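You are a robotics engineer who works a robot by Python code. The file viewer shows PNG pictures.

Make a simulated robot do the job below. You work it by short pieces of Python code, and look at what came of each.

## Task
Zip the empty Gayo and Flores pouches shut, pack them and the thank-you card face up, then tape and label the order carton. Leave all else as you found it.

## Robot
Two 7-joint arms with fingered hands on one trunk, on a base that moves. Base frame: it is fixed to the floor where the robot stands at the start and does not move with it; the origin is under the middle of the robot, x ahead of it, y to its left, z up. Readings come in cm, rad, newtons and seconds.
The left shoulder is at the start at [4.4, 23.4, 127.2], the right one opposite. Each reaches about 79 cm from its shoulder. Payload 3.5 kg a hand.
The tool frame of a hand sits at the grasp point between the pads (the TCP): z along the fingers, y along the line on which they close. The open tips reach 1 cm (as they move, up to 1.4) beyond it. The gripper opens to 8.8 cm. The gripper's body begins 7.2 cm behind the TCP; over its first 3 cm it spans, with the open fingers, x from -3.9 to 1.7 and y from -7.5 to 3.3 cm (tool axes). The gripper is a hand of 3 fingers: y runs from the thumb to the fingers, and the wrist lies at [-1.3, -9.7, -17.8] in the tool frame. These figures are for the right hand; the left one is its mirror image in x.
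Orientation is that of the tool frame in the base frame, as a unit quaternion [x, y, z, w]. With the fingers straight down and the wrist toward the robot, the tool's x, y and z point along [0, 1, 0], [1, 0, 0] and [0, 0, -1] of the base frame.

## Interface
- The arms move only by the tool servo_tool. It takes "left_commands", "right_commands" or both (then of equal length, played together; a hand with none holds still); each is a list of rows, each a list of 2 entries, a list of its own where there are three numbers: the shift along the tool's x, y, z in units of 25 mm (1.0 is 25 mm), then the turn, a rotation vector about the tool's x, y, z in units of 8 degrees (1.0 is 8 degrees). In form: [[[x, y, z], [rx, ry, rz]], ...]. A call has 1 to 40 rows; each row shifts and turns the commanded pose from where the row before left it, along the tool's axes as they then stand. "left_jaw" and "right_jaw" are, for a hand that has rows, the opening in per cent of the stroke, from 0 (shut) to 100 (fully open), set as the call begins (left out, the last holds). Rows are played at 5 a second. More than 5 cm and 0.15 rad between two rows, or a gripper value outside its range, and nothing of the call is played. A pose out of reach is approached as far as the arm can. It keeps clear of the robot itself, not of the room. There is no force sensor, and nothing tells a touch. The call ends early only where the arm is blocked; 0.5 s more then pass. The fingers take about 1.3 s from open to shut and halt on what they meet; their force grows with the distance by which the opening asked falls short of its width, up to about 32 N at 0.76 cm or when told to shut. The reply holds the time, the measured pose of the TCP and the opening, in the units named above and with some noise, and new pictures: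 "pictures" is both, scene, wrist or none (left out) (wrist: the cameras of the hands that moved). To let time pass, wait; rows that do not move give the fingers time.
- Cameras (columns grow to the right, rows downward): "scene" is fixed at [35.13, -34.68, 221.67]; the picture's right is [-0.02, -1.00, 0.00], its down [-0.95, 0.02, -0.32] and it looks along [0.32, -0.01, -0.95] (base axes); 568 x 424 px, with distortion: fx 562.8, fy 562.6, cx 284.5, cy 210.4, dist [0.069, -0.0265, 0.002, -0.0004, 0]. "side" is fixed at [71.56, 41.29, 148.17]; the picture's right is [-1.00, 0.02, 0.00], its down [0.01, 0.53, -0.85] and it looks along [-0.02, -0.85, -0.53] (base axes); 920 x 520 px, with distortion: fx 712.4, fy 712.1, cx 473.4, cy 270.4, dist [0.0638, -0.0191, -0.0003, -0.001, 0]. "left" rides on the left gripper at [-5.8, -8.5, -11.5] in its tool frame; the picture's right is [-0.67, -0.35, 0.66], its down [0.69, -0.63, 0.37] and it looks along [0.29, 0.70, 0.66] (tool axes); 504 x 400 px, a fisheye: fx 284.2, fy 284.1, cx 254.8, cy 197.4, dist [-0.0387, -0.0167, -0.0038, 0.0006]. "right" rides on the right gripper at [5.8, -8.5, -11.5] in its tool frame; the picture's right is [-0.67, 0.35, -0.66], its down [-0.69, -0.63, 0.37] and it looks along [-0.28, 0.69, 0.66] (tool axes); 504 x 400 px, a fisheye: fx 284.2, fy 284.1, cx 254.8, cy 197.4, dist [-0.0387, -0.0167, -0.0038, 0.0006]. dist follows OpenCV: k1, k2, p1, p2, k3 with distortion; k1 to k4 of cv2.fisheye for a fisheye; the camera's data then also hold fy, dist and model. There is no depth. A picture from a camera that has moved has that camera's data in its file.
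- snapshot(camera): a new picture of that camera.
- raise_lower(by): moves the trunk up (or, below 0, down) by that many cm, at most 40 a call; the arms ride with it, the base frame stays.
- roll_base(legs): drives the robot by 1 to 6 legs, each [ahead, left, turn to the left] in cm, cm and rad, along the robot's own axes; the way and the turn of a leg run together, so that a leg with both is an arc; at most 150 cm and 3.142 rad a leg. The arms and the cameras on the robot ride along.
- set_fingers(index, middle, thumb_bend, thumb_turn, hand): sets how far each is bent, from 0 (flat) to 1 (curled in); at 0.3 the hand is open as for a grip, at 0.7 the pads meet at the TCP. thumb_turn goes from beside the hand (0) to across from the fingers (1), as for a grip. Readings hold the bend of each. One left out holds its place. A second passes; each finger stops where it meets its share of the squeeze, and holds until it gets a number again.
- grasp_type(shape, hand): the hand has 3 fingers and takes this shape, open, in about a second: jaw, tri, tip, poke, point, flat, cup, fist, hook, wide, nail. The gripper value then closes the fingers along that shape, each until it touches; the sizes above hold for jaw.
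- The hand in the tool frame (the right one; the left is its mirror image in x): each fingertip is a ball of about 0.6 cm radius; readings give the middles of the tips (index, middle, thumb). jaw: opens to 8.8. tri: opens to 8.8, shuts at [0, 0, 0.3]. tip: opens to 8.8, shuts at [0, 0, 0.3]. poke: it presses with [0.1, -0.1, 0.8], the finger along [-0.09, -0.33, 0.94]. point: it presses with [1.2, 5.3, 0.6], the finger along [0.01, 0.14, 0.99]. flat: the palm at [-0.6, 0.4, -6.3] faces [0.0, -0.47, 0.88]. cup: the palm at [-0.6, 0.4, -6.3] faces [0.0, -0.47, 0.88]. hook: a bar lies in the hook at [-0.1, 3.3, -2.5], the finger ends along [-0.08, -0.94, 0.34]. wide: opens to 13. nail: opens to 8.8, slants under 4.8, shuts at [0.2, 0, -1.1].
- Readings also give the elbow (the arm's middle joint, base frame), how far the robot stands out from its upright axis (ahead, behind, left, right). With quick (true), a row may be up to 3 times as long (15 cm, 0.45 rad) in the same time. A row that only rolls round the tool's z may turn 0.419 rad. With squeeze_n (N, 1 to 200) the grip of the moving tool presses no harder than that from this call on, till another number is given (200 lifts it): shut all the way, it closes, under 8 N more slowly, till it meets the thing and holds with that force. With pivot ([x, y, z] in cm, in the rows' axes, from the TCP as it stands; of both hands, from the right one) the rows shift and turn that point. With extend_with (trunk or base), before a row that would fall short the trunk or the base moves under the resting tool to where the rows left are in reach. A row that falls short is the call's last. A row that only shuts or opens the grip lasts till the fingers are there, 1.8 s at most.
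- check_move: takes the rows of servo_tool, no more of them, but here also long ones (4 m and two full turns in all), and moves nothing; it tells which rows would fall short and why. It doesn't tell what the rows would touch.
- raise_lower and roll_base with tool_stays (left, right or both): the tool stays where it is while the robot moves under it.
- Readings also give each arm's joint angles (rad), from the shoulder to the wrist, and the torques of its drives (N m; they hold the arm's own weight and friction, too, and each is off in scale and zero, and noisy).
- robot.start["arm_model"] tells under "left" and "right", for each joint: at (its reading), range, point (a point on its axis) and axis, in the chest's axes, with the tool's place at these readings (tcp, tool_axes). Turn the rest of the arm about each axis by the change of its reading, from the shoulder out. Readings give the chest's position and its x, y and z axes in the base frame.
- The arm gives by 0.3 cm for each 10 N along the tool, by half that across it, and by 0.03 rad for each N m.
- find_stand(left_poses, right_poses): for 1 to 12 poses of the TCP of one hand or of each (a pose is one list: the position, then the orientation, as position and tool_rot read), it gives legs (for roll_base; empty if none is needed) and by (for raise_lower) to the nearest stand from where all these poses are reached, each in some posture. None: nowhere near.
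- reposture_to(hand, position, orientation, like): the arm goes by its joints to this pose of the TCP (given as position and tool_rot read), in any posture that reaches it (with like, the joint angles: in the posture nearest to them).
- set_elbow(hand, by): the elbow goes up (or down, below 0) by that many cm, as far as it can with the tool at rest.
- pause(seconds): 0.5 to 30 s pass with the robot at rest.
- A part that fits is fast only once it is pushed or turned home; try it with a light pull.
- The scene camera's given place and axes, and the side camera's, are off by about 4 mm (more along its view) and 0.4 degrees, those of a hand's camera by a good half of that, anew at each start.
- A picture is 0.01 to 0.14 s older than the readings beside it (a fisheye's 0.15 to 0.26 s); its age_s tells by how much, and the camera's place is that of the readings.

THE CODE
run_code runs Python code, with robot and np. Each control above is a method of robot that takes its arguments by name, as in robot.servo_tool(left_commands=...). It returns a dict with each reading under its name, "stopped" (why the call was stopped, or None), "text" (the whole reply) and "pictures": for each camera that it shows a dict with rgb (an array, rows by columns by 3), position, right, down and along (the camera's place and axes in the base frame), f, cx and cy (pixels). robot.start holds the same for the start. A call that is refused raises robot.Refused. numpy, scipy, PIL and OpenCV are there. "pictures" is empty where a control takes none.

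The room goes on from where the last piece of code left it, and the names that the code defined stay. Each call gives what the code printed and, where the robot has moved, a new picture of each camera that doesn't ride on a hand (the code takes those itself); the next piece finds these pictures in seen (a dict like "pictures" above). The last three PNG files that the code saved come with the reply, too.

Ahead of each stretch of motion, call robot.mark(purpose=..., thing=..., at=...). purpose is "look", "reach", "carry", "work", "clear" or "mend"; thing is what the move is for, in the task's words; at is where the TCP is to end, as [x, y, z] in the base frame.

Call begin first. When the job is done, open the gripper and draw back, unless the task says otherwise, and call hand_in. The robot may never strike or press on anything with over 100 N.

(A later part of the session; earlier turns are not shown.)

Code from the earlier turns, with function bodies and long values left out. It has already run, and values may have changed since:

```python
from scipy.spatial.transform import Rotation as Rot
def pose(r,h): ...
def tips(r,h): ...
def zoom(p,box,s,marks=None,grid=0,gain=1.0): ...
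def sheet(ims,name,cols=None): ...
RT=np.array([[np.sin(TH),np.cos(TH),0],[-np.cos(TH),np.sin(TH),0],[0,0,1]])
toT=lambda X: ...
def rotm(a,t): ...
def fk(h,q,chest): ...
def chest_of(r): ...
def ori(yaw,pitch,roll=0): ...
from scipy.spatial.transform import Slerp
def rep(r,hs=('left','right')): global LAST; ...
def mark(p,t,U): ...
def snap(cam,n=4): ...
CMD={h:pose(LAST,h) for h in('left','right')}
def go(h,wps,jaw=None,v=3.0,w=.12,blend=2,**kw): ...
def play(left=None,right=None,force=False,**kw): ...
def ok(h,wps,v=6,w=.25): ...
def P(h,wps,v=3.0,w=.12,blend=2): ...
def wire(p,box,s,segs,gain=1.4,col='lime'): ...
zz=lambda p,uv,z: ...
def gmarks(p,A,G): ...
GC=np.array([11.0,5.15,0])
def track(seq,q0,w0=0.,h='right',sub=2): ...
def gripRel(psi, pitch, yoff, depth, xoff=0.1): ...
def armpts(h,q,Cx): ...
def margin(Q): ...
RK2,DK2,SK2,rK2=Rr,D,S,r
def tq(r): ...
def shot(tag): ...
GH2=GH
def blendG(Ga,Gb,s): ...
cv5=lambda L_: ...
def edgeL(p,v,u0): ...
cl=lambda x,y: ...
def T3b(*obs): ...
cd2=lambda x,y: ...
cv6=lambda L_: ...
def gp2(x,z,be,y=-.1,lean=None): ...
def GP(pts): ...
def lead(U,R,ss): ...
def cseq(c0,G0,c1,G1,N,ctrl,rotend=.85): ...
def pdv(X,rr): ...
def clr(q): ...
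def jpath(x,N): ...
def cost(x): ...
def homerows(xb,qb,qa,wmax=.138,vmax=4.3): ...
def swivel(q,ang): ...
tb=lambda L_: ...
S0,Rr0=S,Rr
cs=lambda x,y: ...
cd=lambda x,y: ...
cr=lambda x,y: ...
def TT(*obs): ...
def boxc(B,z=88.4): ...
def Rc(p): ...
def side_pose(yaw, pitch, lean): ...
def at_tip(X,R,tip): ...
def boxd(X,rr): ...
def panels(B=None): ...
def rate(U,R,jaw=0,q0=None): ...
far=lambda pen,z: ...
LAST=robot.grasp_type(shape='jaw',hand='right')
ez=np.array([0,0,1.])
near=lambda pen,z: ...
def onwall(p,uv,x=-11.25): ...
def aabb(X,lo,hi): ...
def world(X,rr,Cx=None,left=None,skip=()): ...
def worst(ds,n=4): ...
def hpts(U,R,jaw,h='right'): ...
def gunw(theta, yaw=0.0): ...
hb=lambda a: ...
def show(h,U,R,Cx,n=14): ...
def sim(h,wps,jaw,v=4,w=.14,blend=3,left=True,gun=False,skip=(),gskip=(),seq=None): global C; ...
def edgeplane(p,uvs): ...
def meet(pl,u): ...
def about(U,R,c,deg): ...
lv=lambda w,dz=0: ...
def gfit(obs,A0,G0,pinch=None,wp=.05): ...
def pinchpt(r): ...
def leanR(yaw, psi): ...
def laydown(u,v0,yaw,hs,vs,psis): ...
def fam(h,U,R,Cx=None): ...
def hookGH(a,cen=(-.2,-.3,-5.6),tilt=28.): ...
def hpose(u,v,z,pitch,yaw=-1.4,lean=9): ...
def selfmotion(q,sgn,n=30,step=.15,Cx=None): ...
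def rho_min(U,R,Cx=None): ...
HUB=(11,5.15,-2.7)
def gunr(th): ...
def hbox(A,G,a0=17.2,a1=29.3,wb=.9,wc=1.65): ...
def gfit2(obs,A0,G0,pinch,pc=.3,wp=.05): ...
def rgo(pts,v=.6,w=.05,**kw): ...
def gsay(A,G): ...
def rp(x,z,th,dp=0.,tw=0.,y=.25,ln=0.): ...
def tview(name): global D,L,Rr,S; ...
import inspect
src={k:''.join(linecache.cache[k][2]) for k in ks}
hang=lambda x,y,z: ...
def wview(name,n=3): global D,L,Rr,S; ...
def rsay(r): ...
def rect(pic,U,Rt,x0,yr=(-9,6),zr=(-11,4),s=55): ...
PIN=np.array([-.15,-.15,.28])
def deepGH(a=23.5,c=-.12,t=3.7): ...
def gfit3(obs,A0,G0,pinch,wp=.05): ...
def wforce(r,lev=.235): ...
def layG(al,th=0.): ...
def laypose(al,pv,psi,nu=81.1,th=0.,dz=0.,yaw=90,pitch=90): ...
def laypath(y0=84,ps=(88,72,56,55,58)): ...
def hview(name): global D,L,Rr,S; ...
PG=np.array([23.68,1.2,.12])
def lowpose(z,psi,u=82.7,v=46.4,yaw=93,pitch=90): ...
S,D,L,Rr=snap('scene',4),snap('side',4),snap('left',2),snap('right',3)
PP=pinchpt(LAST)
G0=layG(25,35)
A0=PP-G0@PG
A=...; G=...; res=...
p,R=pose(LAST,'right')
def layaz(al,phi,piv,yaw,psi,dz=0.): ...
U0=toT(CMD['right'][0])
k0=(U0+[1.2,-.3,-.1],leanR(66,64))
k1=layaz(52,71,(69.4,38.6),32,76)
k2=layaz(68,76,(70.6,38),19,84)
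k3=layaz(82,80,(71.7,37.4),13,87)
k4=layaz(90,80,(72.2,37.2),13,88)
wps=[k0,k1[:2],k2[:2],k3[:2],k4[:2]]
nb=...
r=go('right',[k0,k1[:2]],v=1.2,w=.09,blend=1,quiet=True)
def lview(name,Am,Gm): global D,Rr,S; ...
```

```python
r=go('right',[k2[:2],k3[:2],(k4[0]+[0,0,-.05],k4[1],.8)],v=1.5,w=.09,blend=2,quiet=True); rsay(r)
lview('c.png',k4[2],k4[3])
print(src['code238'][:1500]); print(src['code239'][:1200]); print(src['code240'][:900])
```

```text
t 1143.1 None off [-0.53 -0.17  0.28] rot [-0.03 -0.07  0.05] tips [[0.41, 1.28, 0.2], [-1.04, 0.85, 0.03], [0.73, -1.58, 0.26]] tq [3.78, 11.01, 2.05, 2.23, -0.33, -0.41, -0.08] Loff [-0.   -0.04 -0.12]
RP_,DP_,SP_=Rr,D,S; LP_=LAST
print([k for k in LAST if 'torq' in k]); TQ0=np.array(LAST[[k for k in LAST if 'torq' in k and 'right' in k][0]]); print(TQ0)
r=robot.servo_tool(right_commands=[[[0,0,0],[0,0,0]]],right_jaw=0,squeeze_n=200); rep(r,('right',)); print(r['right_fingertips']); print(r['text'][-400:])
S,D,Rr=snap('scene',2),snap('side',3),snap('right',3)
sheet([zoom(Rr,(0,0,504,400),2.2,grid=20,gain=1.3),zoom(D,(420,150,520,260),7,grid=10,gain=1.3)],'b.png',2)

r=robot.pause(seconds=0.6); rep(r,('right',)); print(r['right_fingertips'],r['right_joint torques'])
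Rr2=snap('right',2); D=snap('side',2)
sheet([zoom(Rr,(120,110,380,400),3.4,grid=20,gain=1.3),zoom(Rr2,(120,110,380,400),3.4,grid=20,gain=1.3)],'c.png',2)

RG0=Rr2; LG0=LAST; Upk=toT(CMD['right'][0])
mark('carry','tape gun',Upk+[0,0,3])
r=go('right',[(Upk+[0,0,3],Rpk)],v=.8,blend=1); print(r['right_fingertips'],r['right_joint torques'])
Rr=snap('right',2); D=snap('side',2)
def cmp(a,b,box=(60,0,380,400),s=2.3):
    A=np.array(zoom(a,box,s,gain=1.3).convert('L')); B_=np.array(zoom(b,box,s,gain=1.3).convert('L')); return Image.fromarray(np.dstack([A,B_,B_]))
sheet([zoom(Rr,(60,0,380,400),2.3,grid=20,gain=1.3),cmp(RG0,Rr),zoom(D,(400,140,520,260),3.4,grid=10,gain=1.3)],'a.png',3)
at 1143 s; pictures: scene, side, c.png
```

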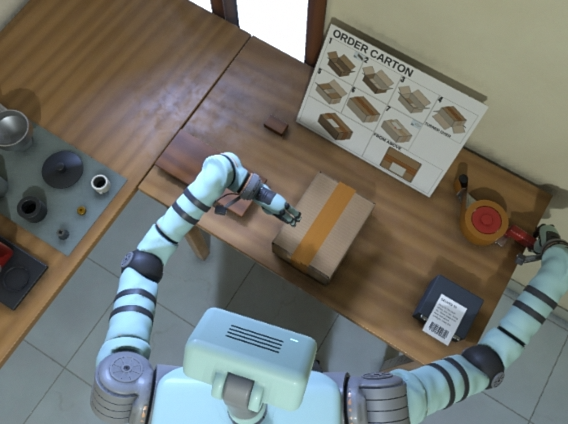

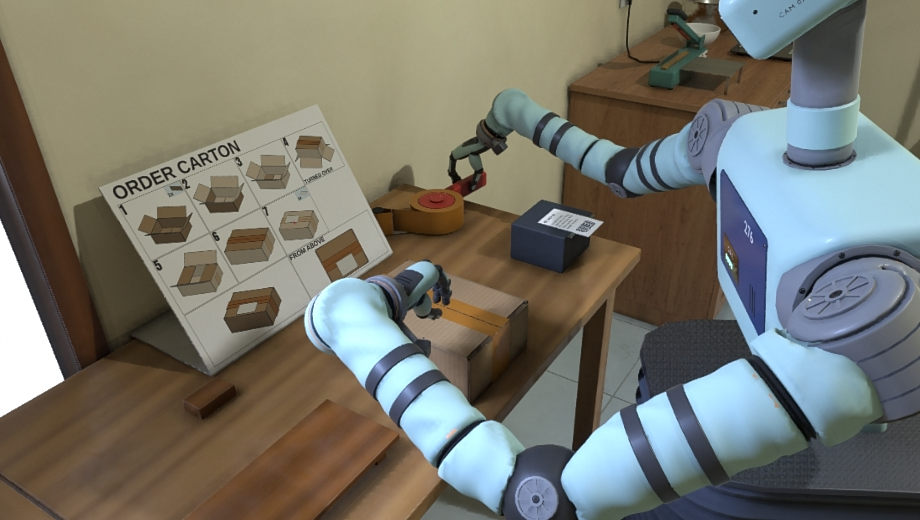

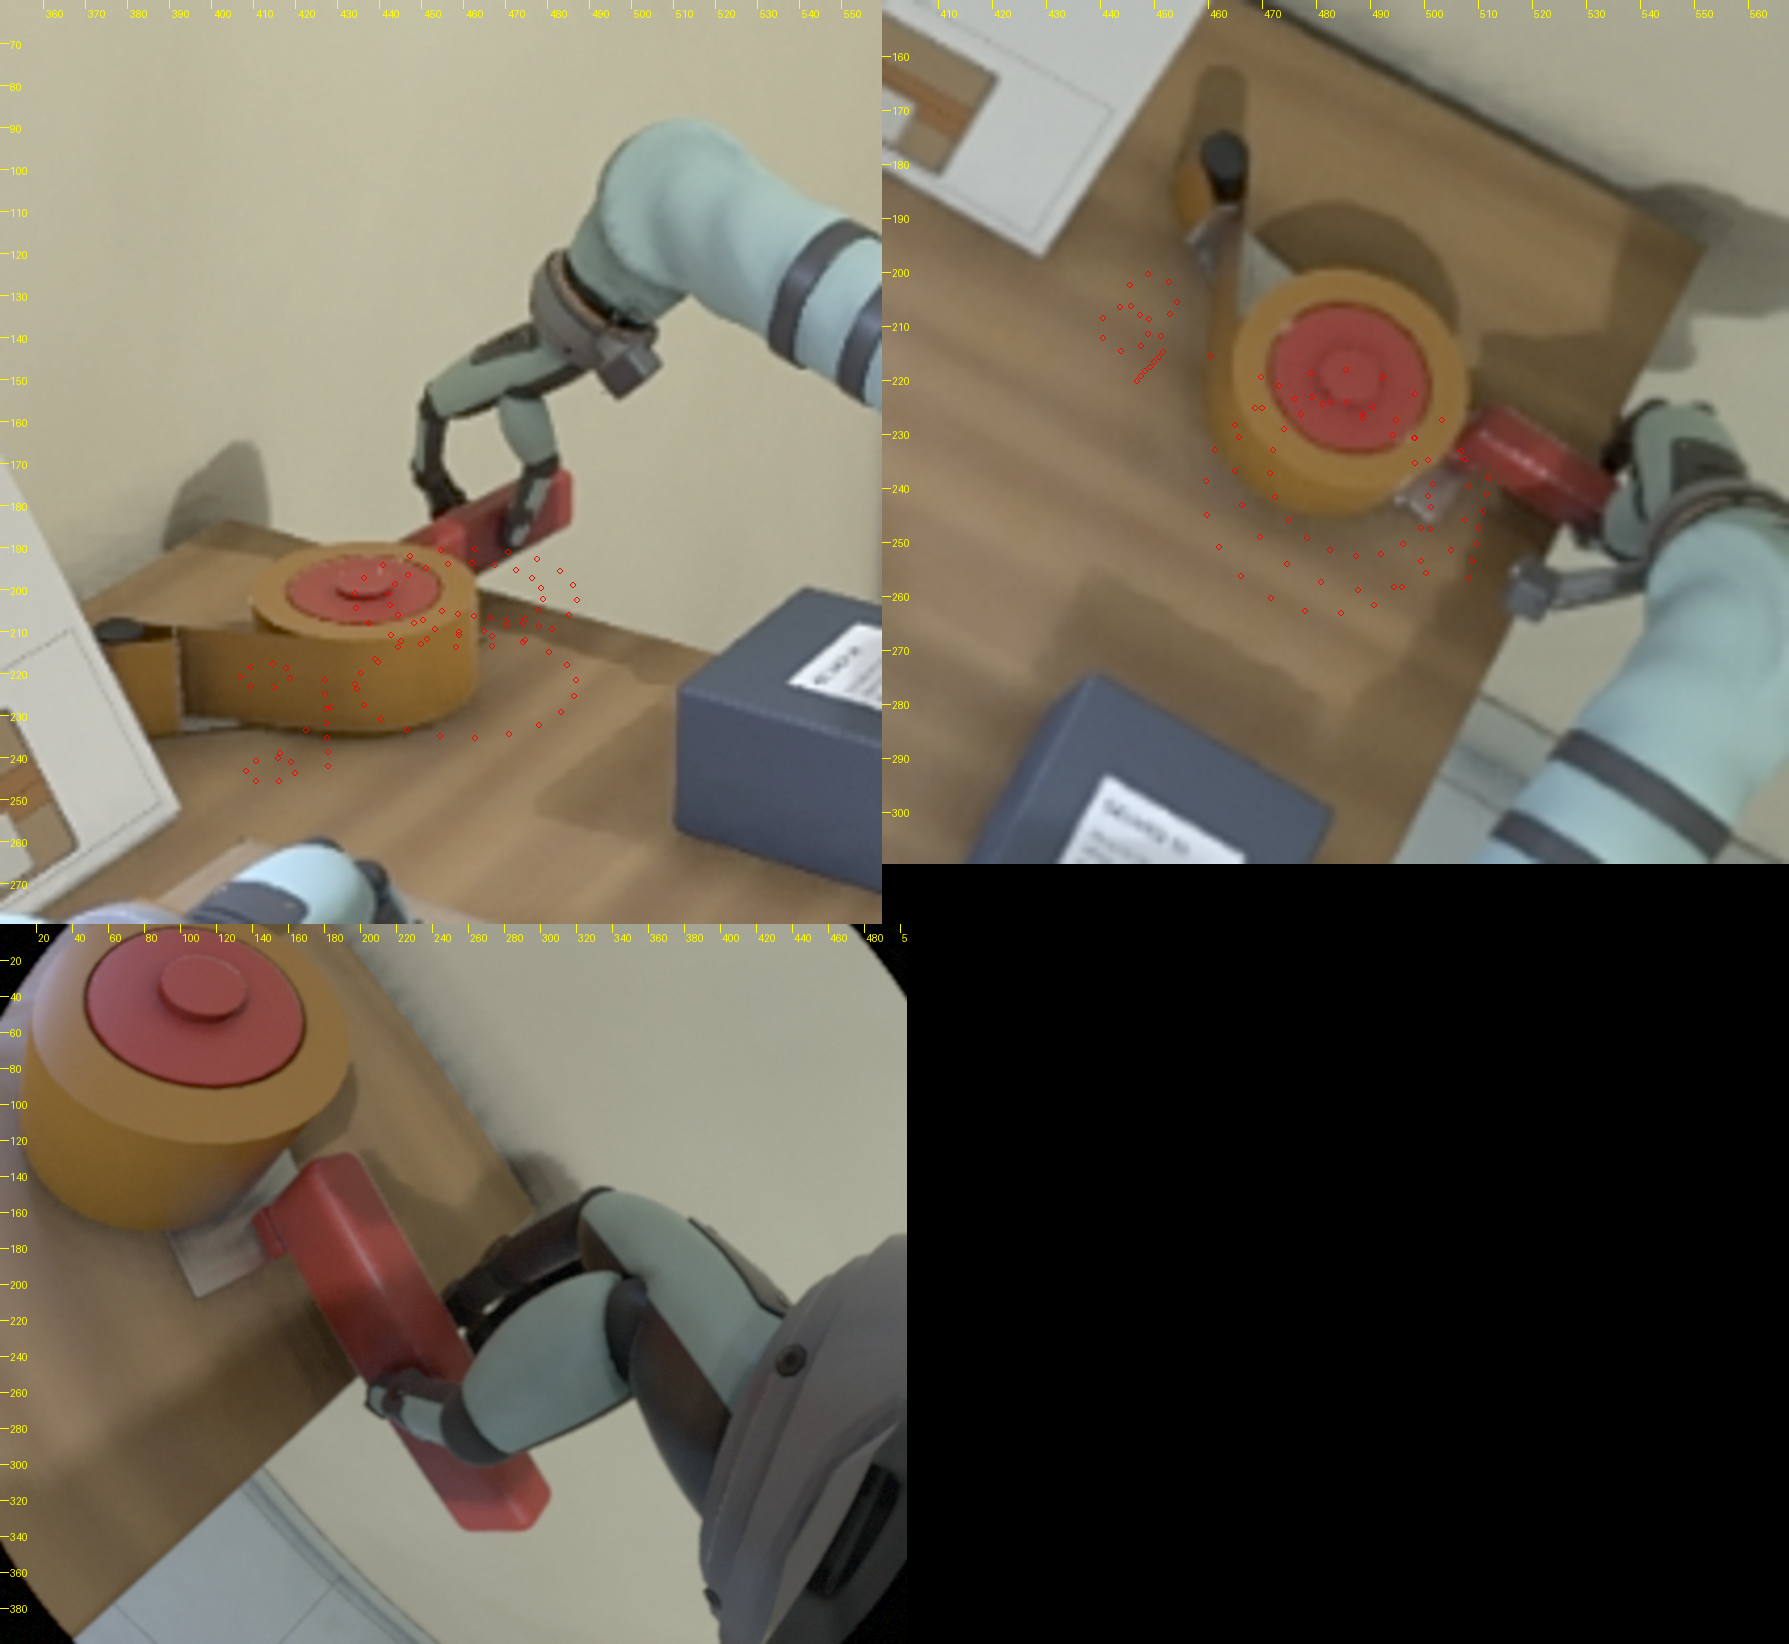

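```python
S,D,Rr=snap('scene',4),snap('side',4),snap('right',3)
PP=pinchpt(LAST); G0=rotm([0,0,1],np.radians(-100))@layG(90); A0=PP-G0@PG
A,G,res=gfit2([(D,(378.7,209.3),'rt'),(D,(436.5,198.3),HUB),(S,(486,219),HUB,1),(S,(463,178.5),'rt',1),(S,(501,246),'pc2',.7),(Rr,(110,207),'pc2',.4),(Rr,(113,35),HUB,.4)],A0,G0,PP,pc=.1,wp=.01)
print(A.round(2),res,'pinch',((PP-A)@G).round(2)); print(G.round(3)); RCn=A+G@GC; phi=np.degrees(np.arctan2(G[0,0],G[1,0])); print('roll centre',RCn.round(2),'azimuth',phi.round(1))
St=robot.start['pictures']['scene']; Dt=robot.start['pictures']['side']
sheet([zoom(St,(280,10,568,330),3.2,grid=20,gain=1.2),zoom(S,(280,10,568,330),3.2,grid=20,gain=1.2,marks=gmarks(S,A,G)[::2]),zoom(Dt,(90,80,620,390),1.75,grid=20,gain=1.3),zoom(D,(90,80,620,390),1.75,grid=20,gain=1.3)],'a.png',2)
for n in (277,286,291,304): print('##',n,src['code%d'%n][:700])
```

```text
[72.79 45.69 82.8 ] [-0.9  0.3  0.2  0.4  0.8  0.5  0.6 -0.2  1.   0.2 -0.1  0.5 -0.9 -1.1  0.5 -0.3] pinch [23.5   1.27  0.05]
[[ 0.98 -0.19  0.01]
 [-0.19 -0.98  0.02]
 [ 0.01 -0.02 -1.  ]]
roll centre [82.59 38.52 82.76] azimuth 101.1
## 277 pg,Rg=gripRel(42,100,1.2,1.75,xoff=.15); Upk3,Rpk3=AF3+GF3@pg,RT@GF3@Rg; yv=GF3@Rg[:,1]; yv=yv-GF3[:,2]*(yv@GF3[:,2])
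o_=toT(pose(LAST,'right')[0])-toT(CMD['right'][0])
mark('mend','tape gun',Upk3)
r=go('right',[(Upk3-o_+.3*yv-.3*GF3[:,2],Rpk3),(Upk3-o_,Rpk3,.25)],v=.5,w=.04,blend=1); print(r['right_fingertips'],r['right_joint torques'])
r=robot.servo_tool(right_commands=[[[0,0,0],[0,0,0]]],right_jaw=0,squeeze_n=200); rep(r,('right',)); print(r['right_fingertips'])
r=robot.pause(seconds=1.5); rep(r,('right',)); print(r['right_fingertips'],r['right_joint torques'],toT(CMD['right'][0]))
Rr=snap('right',2); D=snap('side',2)
sheet([zoom(Rr,(60,0,400,400),2.3,grid=20,gain=1.3),zoom(D,(220,270,380
## 286 setgrip(AQ,GQ,LQ1)
ang=np.radians(194); Gf=np.stack([[np.cos(ang),np.sin(ang),0],[np.sin(ang),-np.cos(ang),0],[0,0,-1]],1); print(Gf.round(2),np.linalg.det(Gf))
Af=np.array([31.9,31.2,82.7])-Gf@GC
o_=toT(pose(LAST,'right')[0])-toT(CMD['right'][0])
w=[hand_for(Af+[-.2,-.2,2.3],Gf),hand_for(Af+[0,0,.05],Gf)]; w=[(w[0][0]-o_,w[0][1]),(w[1][0]-o_,w[1][1],.7)]
ps=P('right',w,v=1.2,w=.07,blend=1)
for p_,R_ in ps:
    A,G=gun_at(toT(p_),R_); d=pd(A+GPp@G.T,GPr); print(toT(p_).round(1),{k:round(float(d[ks.index(k)]),1) for k in('wR','wB','sign','shelf','table')})
good=ok('right',w); print(good)
assert good[0]
mark('mend','tape gun',w[-1][0])
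r=play(right=ps); print(r['right_fingertips'])
Uc=toT(CMD[
## 291 mark('mend','tape gun',Upk4)
r=go('right',w,v=2.0)
print(r['right_fingertips'])
Rr=snap('right',2); S=snap('scene',2); D=snap('side',2)
sheet([zoom(Rr,(80,100,400,400),3,grid=10,gain=1.4),zoom(S,(240,90,370,200),7,grid=10),zoom(D,(230,180,460,380),4,grid=20,gain=1.2)],'b.png',2)
## 304 Uc=Un+[.14,.03,0]
mark('mend','tape gun',Uc)
r=go('right',[(Uc,Rn)],v=.3,squeeze_n=200); print(r['right_fingertips'])
r=play(right=[CMD['right']],rj=0,squeeze_n=200); print(r['right_fingertips'])
r=robot.pause(seconds=.5); rep(r,('right',)); print(r['right_fingertips'])
Rr=snap('right',2); D=snap('side',2)
sheet([zoom(Rr,(130,120,380,380),3.5,grid=10,gain=1.4),zoom(D,(210,270,360,420),6,grid=10,gain=1.3)],'a.png',2)
at 1143 s; pictures: a.png
```

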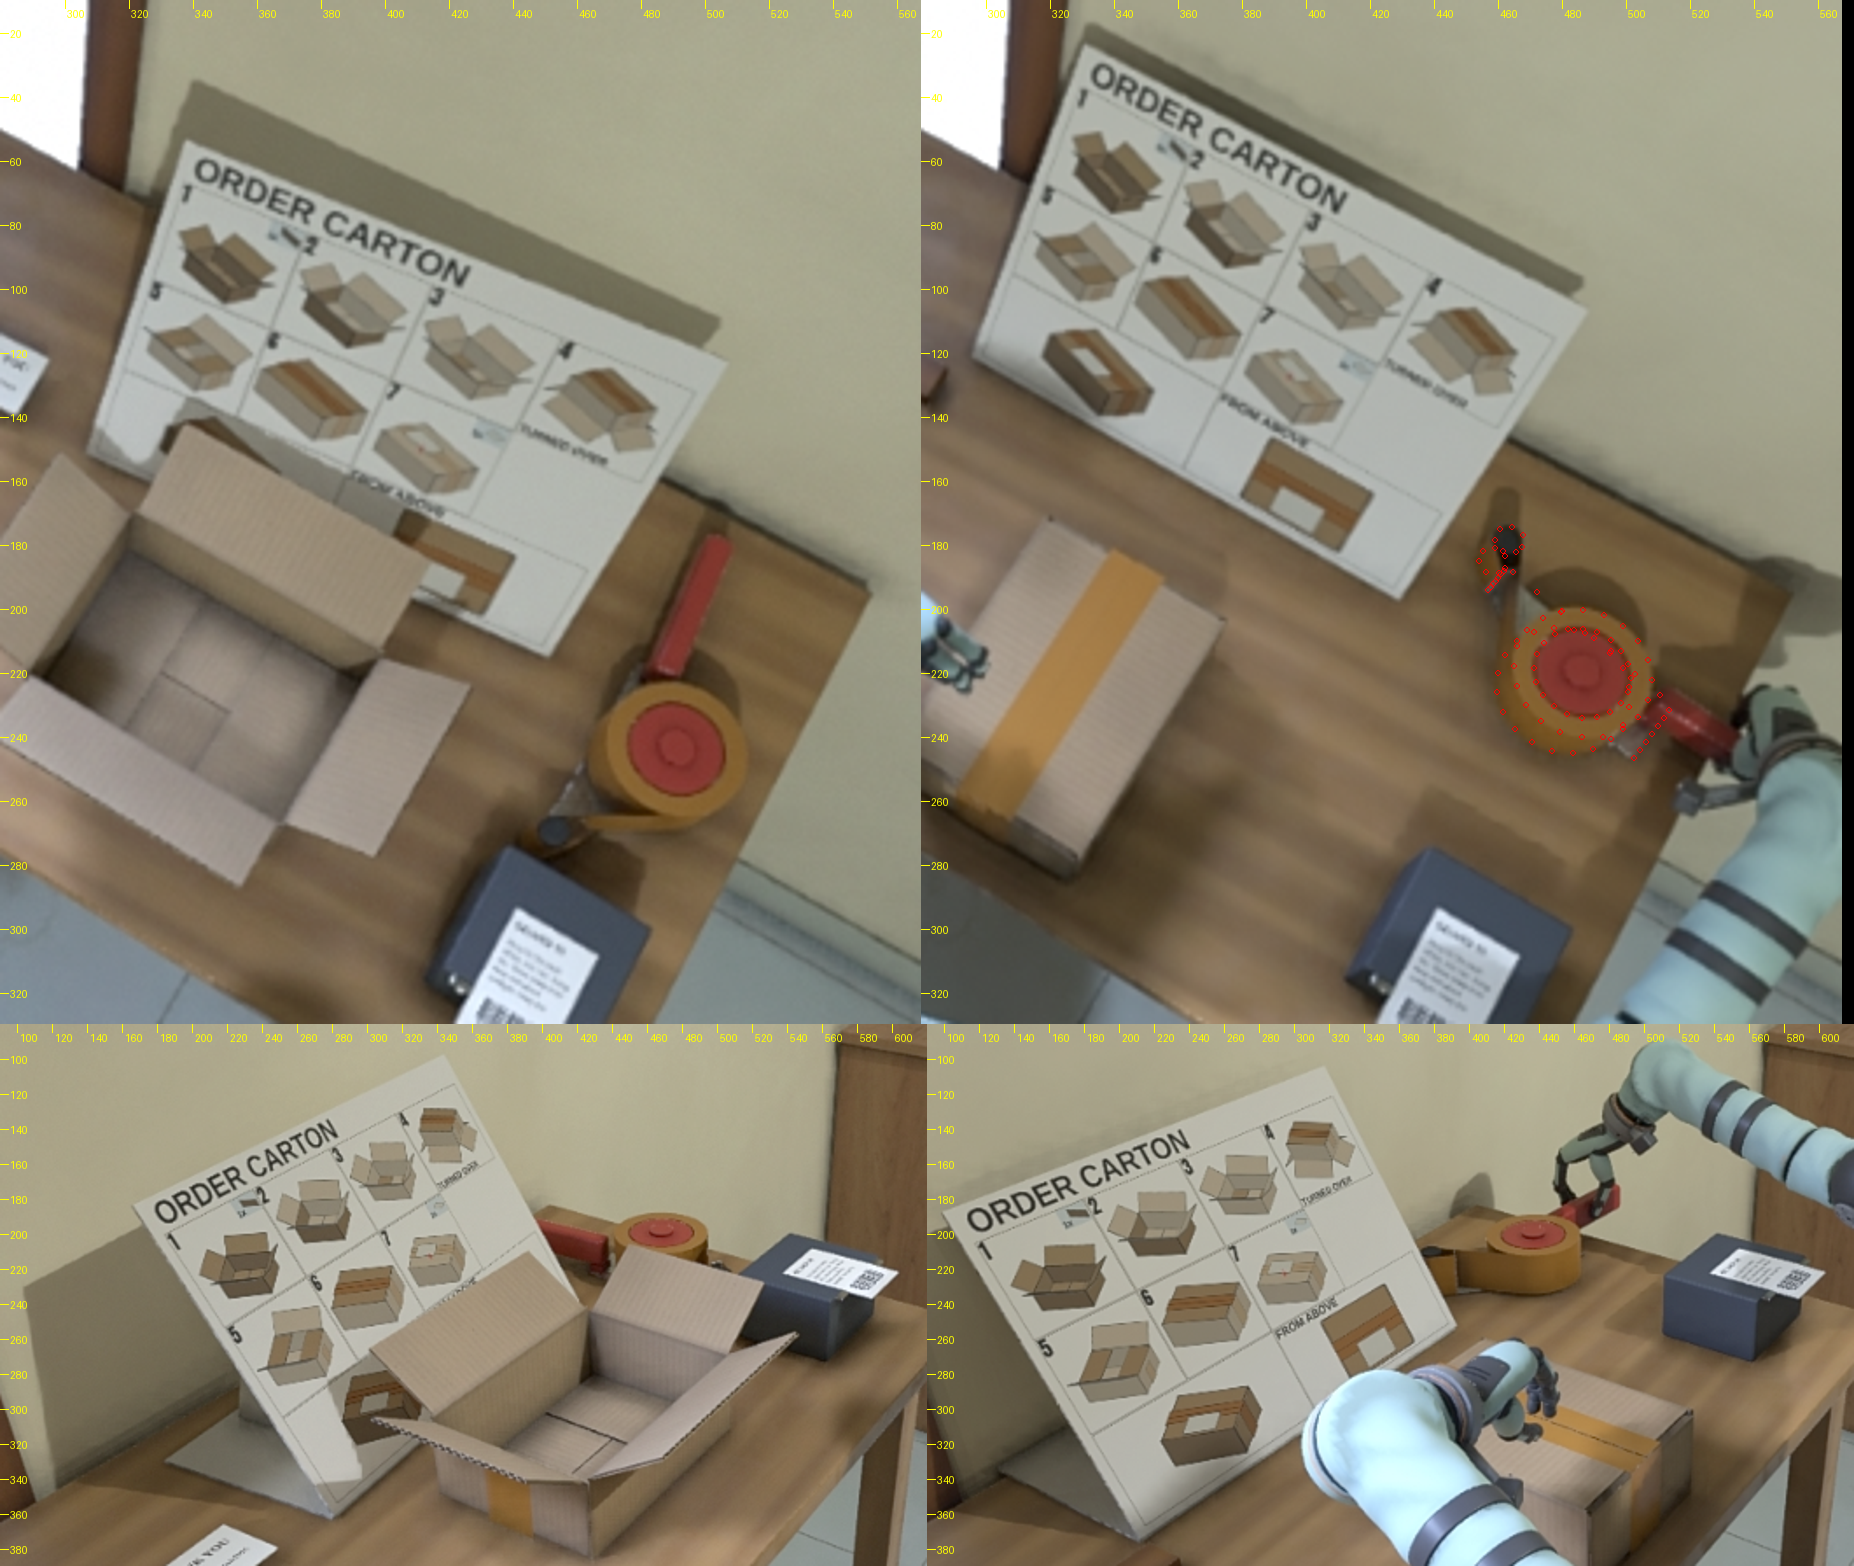

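```python
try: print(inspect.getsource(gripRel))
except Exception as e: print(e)
for n in (301,302,303): print('##',n,src['code%d'%n][:600])
print(GH2[0]+GH2[1]@(GC+[0,0,-2.35]),GH2[1].round(2),rK2['right_fingertips'])
for nm,pic,pts in (('start',St,[(307,151.5),(451.3,214.7)]),('now',S,[(296.3,120.7),(429.3,197)])): print(nm,[zz(pic,q,80.).round(1) for q in pts])
print('top start',TT((St,(337.5,53.3)),(Dt,(166,183))),TT((St,(507,122.5)),(Dt,(343.5,97.5))))
print('top now',TT((S,(330.5,23)),(D,(99.5,186))),TT((S,(488,106.7)),(D,(317,104))))
print('bottom start',TT((St,(307,151.5)),(Dt,(279.5,361.5))),'now',TT((S,(296.3,120.7)),(D,(212,374.5))),TT((S,(429.3,197)),(D,(392.5,253))))
print('rear-left foot start',zz(Dt,(184.5,329.5),80.),'now',zz(D,(131.5,337.5),80.))
```

```text
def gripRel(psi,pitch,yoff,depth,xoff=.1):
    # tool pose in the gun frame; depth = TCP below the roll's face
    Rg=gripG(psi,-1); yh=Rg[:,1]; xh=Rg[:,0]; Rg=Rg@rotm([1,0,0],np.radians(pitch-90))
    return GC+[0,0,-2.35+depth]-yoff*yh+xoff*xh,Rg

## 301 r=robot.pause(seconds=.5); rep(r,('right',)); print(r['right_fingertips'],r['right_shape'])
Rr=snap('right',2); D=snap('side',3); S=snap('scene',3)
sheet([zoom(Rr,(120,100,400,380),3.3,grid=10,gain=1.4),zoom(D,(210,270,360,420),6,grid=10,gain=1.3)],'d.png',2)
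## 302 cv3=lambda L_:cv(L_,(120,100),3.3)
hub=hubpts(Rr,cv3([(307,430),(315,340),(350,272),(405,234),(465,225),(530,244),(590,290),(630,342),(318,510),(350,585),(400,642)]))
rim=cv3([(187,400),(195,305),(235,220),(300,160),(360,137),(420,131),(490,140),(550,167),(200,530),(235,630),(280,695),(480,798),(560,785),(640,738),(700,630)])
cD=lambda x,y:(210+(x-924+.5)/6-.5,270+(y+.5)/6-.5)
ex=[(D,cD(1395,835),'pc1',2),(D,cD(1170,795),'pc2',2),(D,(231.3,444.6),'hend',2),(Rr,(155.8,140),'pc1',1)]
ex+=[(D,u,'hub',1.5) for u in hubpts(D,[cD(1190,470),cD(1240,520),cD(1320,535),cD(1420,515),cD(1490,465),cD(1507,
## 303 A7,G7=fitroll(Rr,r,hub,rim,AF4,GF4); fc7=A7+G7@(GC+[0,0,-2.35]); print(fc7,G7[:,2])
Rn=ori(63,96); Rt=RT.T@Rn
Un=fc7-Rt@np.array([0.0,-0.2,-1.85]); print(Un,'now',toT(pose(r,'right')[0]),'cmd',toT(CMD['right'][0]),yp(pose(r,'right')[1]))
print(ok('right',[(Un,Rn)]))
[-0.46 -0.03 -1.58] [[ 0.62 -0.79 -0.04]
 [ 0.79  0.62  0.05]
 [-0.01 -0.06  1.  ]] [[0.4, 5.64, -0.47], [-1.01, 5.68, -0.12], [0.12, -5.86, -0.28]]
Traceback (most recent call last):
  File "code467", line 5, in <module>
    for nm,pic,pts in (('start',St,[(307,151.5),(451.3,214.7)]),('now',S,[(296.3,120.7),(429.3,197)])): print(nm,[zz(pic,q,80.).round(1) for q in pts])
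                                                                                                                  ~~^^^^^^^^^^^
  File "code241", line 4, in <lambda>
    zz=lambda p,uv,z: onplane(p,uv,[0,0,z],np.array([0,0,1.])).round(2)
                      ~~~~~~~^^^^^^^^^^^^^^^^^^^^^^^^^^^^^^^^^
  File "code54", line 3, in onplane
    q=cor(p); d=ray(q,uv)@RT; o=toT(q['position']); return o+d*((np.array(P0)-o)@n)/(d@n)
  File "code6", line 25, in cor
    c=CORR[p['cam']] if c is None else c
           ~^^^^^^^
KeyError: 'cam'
at 1143 s; pictures: none, as the robot has not moved
```

```python
St=dict(St,cam='scene'); Dt=dict(Dt,cam='side')
for nm,pic,pts in (('start',St,[(307,151.5),(451.3,214.7)]),('now',S,[(296.3,120.7),(429.3,197)])): print(nm,[zz(pic,q,80.).round(1) for q in pts])
print('top start',TT((St,(337.5,53.3)),(Dt,(166,183))),TT((St,(507,122.5)),(Dt,(343.5,97.5))))
print('top now',TT((S,(330.5,23)),(D,(99.5,186))),TT((S,(488,106.7)),(D,(317,104))))
print('bottom start',TT((St,(307,151.5)),(Dt,(279.5,361.5))),'now',TT((S,(296.3,120.7)),(D,(212,374.5))),TT((S,(429.3,197)),(D,(392.5,253))))
print('rear-left foot start',zz(Dt,(184.5,329.5),80.),'now',zz(D,(131.5,337.5),80.))
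print('gun at start: hub',zz(St,(491,242.7),85.4),'roller',zz(St,(452.3,268.7),85.2),' now hub',zz(S,(486,219),85.4),'roller',zz(S,(463,178.5),85.2))
FC=np.array([RCn[0],RCn[1],85.05]); FH=np.array([86.27,33.7,85.05])
def rollpose(fc,yaw): R=ori(yaw,96); return fc-(RT.T@R)@np.array([0,-.2,-1.85]),R
for y0 in (-11,-30):
    up=lambda w_,h:(w_[0]+[0,0,h],w_[1])
    wps=[(toT(CMD['right'][0])+[-1.5,0,4],CMD['right'][1]),up(rollpose(FC,y0),4.2),rollpose(FC,y0),up(rollpose(FC*.3+FH*.7,y0+15),.4),up(rollpose(FH,y0+55),.4),rollpose(FH,y0+phi)]
    seq=sim('right',wps,100,v=2.5,w=.12,blend=2); print(ok('right',wps))
```

```text
start [array([33.3, 33.1, 80. ]), array([75. , 37.4, 80. ])]
now [array([25.9, 39.6, 80. ]), array([67.8, 38.8, 80. ])]
top start (array([ 31.63,  47.79, 106.41]), [0.1, 0.2]) (array([ 73.29,  52.07, 106.24]), [0.1, 0.1])
top now (array([ 26.04,  54.06, 106.58]), [0.2, 0.5]) (array([ 67.93,  53.54, 106.25]), [0.1, 0.1])
bottom start (array([33.23, 33.14, 80.08]), [0.4, 0.7]) now (array([25.92, 39.5 , 80.06]), [0.2, 0.4]) (array([67.85, 38.71, 80.11]), [0.1, 0.2])
rear-left foot start [31.24 51.96 80.  ] now [25.58 57.17 80.  ]
gun at start: hub [86.02 33.54 85.4 ] roller [80.87 22.62 85.2 ]  now hub [82.34 38.53 85.4 ] roller [72.65 45.56 85.2 ]
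rows 26 err 0.00 margin [1.42 1.28 2.   0.9  0.76 0.79 1.91] end q [ 0.57  1.07  0.19  0.94  2.1  -2.07 -0.76] max dq 0.19
 hand [('table', (1.9, 0, 23)), ('sign', (7.4, 6, 21)), ('disp', (8.4, 17, 17)), ('wall', (10.3, 7, 0))]
 arm [('label', (1.5, 0, 8)), ('disp', (1.9, 0, 8)), ('table', (8.3, 0, 9))]
(True, [1, 4, 5, 7, 10, 14], 'every row is in reach')
rows 27 err 0.00 margin [1.38 1.22 2.   0.94 0.91 0.83 1.53] end q [ 0.42  1.06  0.28  1.13  1.95 -1.85 -0.51] max dq 0.22
 hand [('table', (1.9, 0, 24)), ('sign', (7.4, 6, 25)), ('disp', (8.2, 17, 21)), ('wall', (10.3, 7, 0))]
 arm [('label', (0.2, 0, 10)), ('disp', (1.0, 0, 10)), ('table', (7.6, 0, 11))]
(True, [1, 5, 6, 8, 11, 15], 'every row is in reach')
at 1143 s; pictures: scene, side
```

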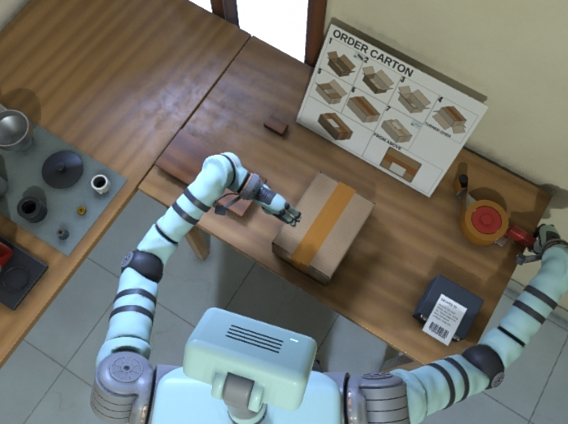

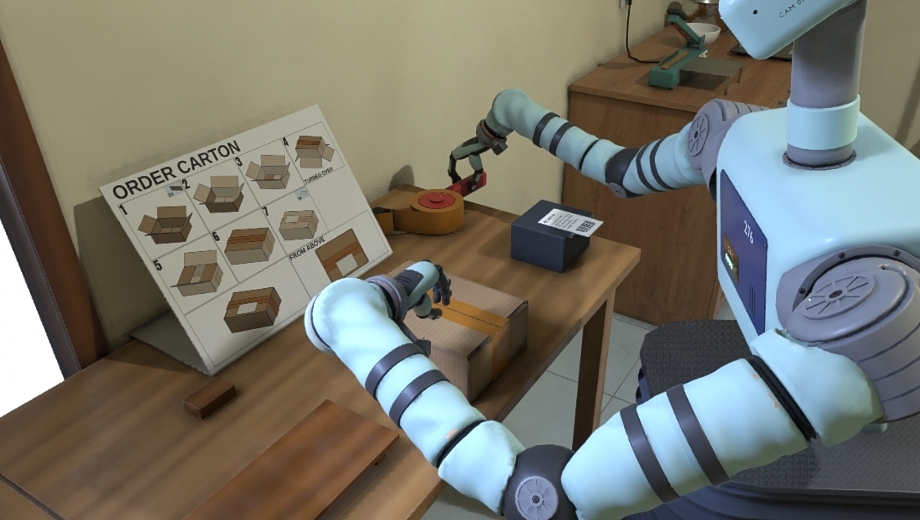

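```python
qR=np.array(LAST['right_joint angles']); C=chest_of(LAST); print(qR,toT(LAST['right_elbow']).round(1),toT(fk('right',qR,C)[2][3]).round(1))
for sg in (1,-1):
    for q,e,el in selfmotion(qR,sg,12)[2::3]: print(sg,q.round(2),round(e,2),el.round(0))
def armclear(seq,q0):
    e,Q=track(seq,q0,w0=.05); da=[]
    for q in Q[1:]:
        a,ra=armpts('right',q,C); da.append(world(a[3:],ra[3:]))
    return round(e,2),margin(Q),worst(da,2),Q[-1].round(2)
y0=-5
wps=[(toT(CMD['right'][0])+[-1.5,0,4],CMD['right'][1]),up(rollpose(FC,y0),4.2),rollpose(FC,y0),up(rollpose(FC*.3+FH*.7,y0+15),.4),up(rollpose(FH,y0+55),.4),rollpose(FH,y0+phi)]
seq=[(toT(p),R) for p,R in P('right',wps,v=2.5,w=.12,blend=2)]
for sg in (1,-1):
    for n in (3,6):
        q,e,el=selfmotion(qR,sg,n)[-1]; print(sg,n,el.round(0),armclear(seq,q))
```

```text
[ 0.4   0.94  0.57  1.11  1.22 -1.46  0.07] [94.3  2.6 95.5] [94.   2.8 95.4]
1 [ 0.55  0.78  0.83  1.12  1.01 -1.63 -0.04] 0.0 [90.  4. 93.]
1 [ 0.71  0.66  1.09  1.13  0.77 -1.73 -0.19] 0.0 [85.  7. 93.]
1 [ 0.89  0.6   1.34  1.13  0.51 -1.76 -0.38] 0.0 [81.  9. 95.]
1 [ 1.06  0.58  1.57  1.14  0.24 -1.72 -0.58] 0.0 [78. 11. 98.]
-1 [ 0.3   1.12  0.3   1.11  1.42 -1.25  0.13] 0.0 [98.  2. 99.]
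-1 [ 0.25  1.31  0.02  1.1   1.61 -1.02  0.15] 0.0 [ 99.   2. 103.]
-1 [ 0.29  1.47 -0.29  1.11  1.8  -0.82  0.11] 0.0 [100.   3. 107.]
-1 [ 0.43  1.58 -0.62  1.12  1.98 -0.67  0.05] 0.0 [100.   3. 110.]
1 3 [90.  4. 93.] (np.float64(0.0), array([1.55, 1.01, 1.74, 0.84, 0.77, 0.67, 2.19]), [('label', (-3.0, 2, 9)), ('disp', (-1.2, 2, 8))], array([ 0.63,  1.04,  0.22,  0.87,  2.1 , -2.2 , -0.81]))
1 6 [85.  7. 93.] (np.float64(0.0), array([1.75, 0.77, 1.48, 0.84, 0.84, 0.53, 2.24]), [('label', (-3.3, 2, 14)), ('disp', (-1.9, 2, 12))], array([ 0.65,  0.98,  0.34,  0.88,  2.03, -2.3 , -0.77]))
-1 3 [98.  2. 99.] (np.float64(0.0), array([1.37, 1.39, 2.26, 0.84, 0.69, 0.76, 1.93]), [('disp', (7.5, 2, 23)), ('label', (8.0, 2, 8))], array([ 0.62,  1.1 ,  0.1 ,  0.87,  2.17, -2.1 , -0.86]))
-1 6 [ 99.   2. 103.] (np.float64(0.0), array([1.35, 1.19, 2.32, 0.84, 0.66, 0.8 , 1.88]), [('disp', (8.2, 2, 25)), ('label', (8.7, 2, 25))], array([ 0.61,  1.12,  0.04,  0.87,  2.21, -2.06, -0.88]))
at 1143 s; pictures: none, as the robot has not moved
```

```python
mark('mend','tape gun',rollpose(FC,y0)[0])
r=robot.grasp_type(shape='wide',hand='right'); LAST=r; print(r['right_fingertips'])
r=robot.set_elbow(hand='right',by=7); rep(r,('right',)); print(toT(r['right_elbow']).round(1))
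S=snap('scene',2); print('hub',zz(S,(486,219),85.4))
r=go('right',[wps[0],up(rollpose(FC,y0),3.2)],v=2.5,w=.12,blend=2,quiet=True); rsay(r); print(toT(r['right_elbow']).round(1))
S0_=S; S,D,Rr=snap('scene',2),snap('side',3),snap('right',2)
sheet([zoom(S0_,(420,150,568,290),5,grid=10,gain=1.3,marks=gmarks(S0_,A,G)[::2]),zoom(D,(360,100,560,270),4.2,grid=10,gain=1.5,marks=gmarks(D,A,G)[::2]),zoom(Rr,(0,0,504,400),2.2,grid=20,gain=1.5,marks=gmarks(Rr,A,G)[::1])],'b.png',2)
```

```text
[[0.47, 6.63, -0.84], [-0.92, 6.85, -0.89], [-0.01, -6.84, -0.9]]
t 1145.1 stopped: None
  right tcp [95.88 40.32 82.79] z [ 0.04  0.01 -1.  ] y [-0.23  0.97 -0.  ] w 13.0 bend [0.13, 0.15, 0.0, 1.0] 
     q [ 0.26  1.26  0.08  1.1   1.56 -1.07  0.14] elb [100.   2. 102.]
[ 99.7   2.  102.2]
hub [82.34 38.53 85.4 ]
t 1148.0 None off [-0.29 -0.08  0.12] rot [ 0.06  0.08 -0.01] tips [[0.53, 6.98, -1.29], [-0.86, 7.07, -1.13], [0.02, -7.09, -1.23]] tq [8.43, 11.74, 5.74, 1.16, -0.11, 0.2, 0.0] Loff [ 0.04  0.03 -0.13]
[ 96.9   5.2 103.9]
at 1148 s; pictures: scene, side, b.png
```

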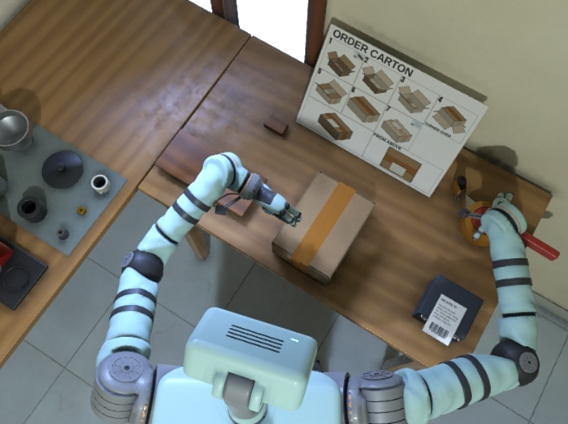

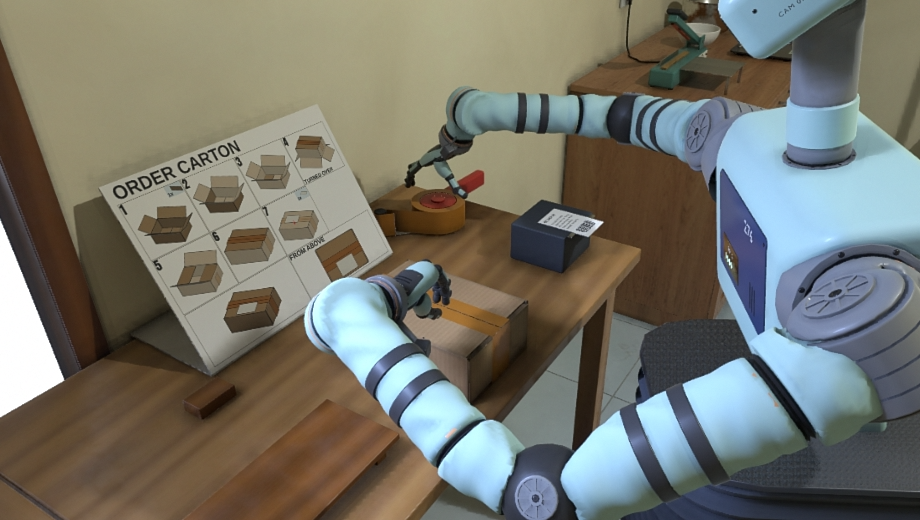

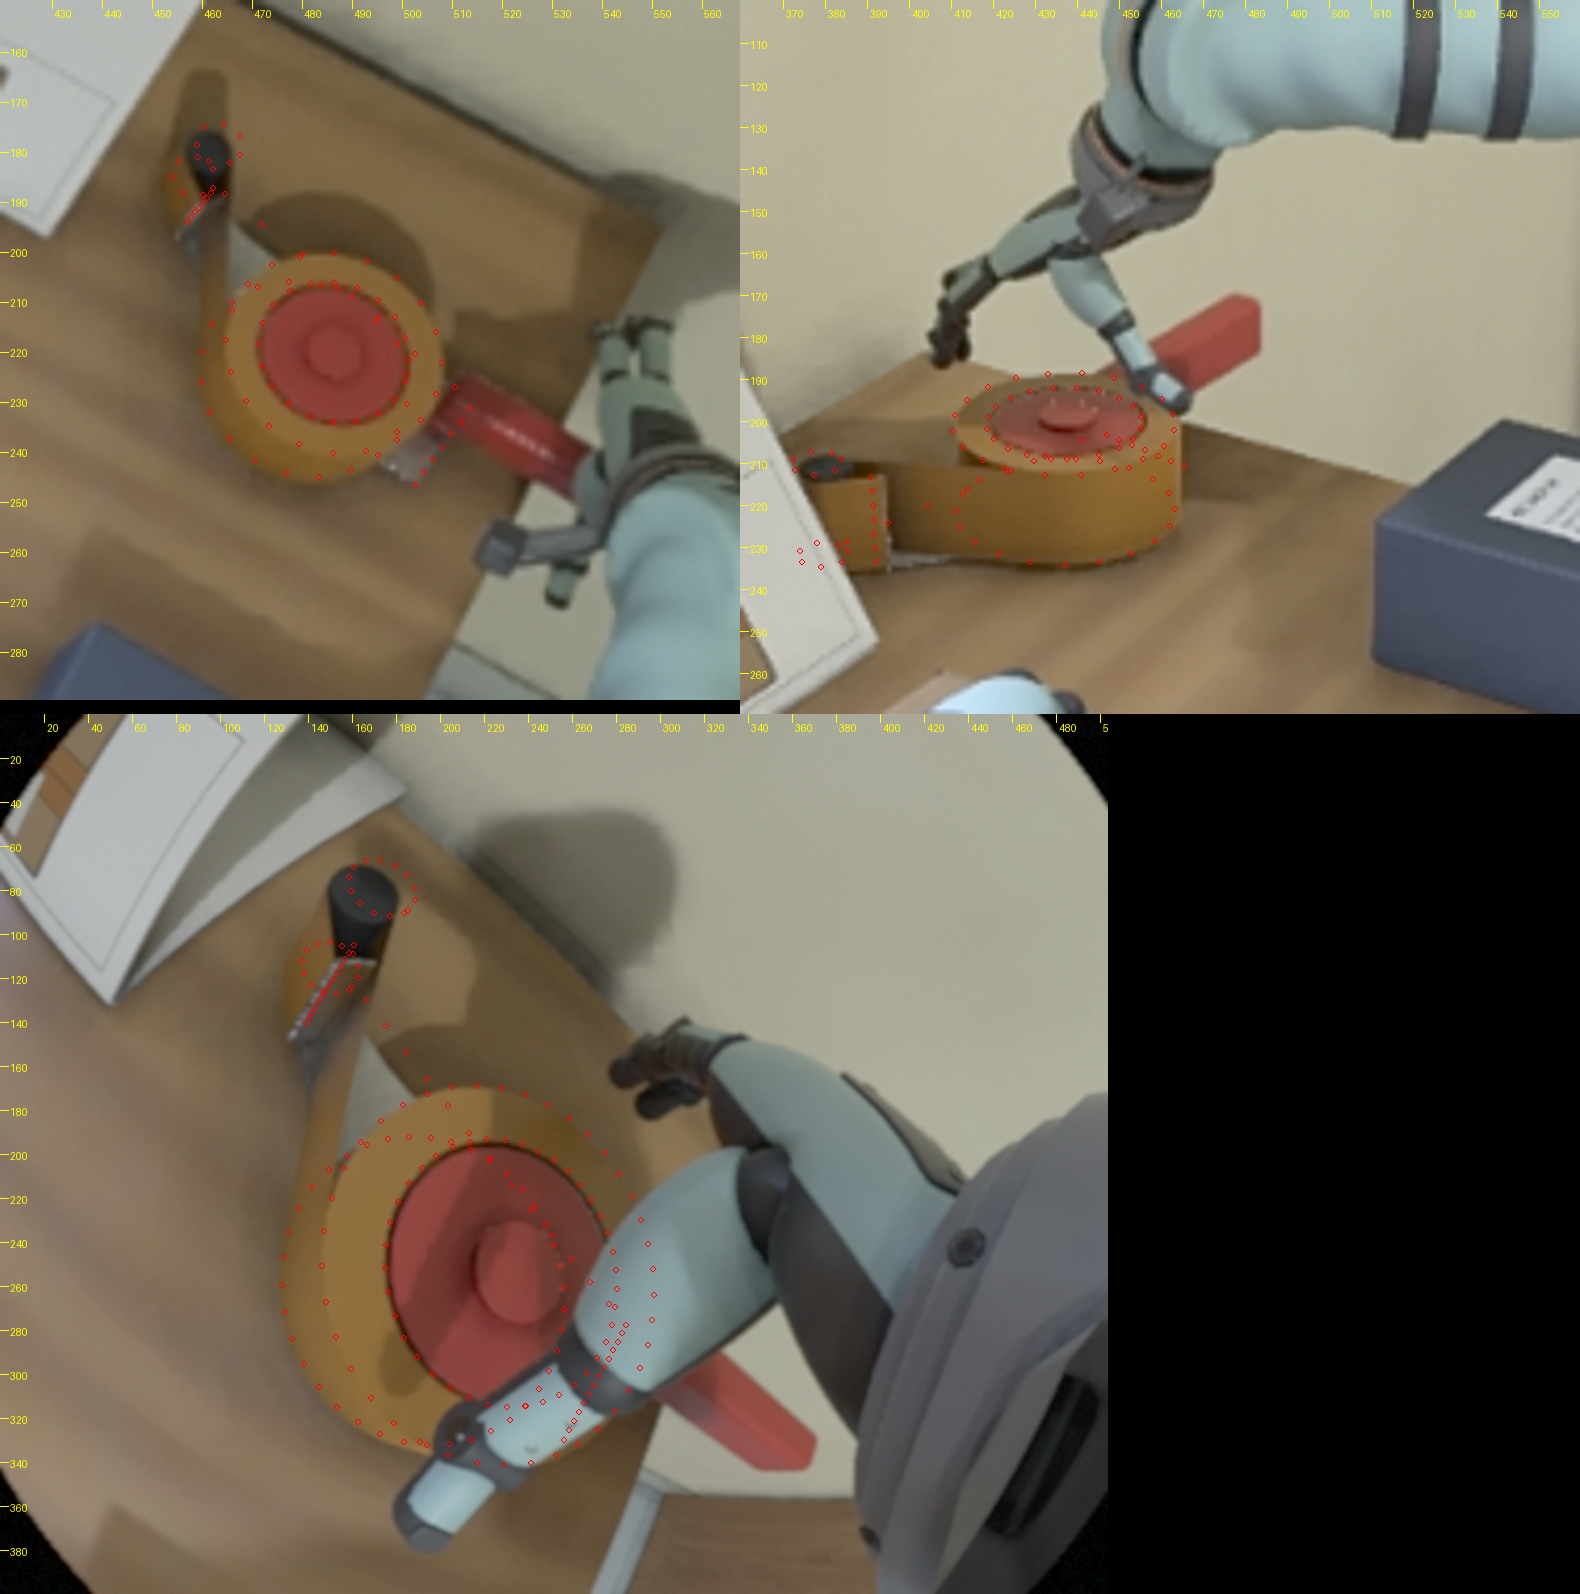

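```python
FC=np.array([82.5,38.35,85.05]); Ug,Rg=rollpose(FC,y0); OFF=np.array([-.25,-.08,.1])
r=go('right',[(Ug-OFF,Rg)],v=1.1,blend=1,quiet=True); rsay(r)
r=play(right=[CMD['right']],rj=0,squeeze_n=24,quiet=True); rsay(r)
Rr=snap('right',2); D=snap('side',2); RGa=Rr
sheet([zoom(D,(360,120,520,260),5,grid=10,gain=1.5),zoom(Rr,(60,40,420,400),2.4,grid=20,gain=1.5)],'c.png',2)
```

```text
t 1149.3 None off [-0.38 -0.12  0.2 ] rot [-0.04  0.14 -0.01] tips [[0.53, 6.98, -1.29], [-0.86, 7.07, -1.13], [-0.11, -7.09, -1.29]] tq [7.76, 11.22, 4.92, 0.94, -0.22, 0.16, -0.01] Loff [ 0.02 -0.02 -0.12]
t 1150.4 None off [-0.38 -0.07  0.18] rot [-0.04  0.14 -0.01] tips [[0.52, 6.38, -0.77], [-0.95, 5.84, -0.16], [0.04, -7.01, -1.22]] tq [7.12, 10.91, 4.88, 0.98, 0.07, 0.02, 0.01] Loff [ 0.05  0.02 -0.13]
at 1150 s; pictures: scene, side, c.png
```

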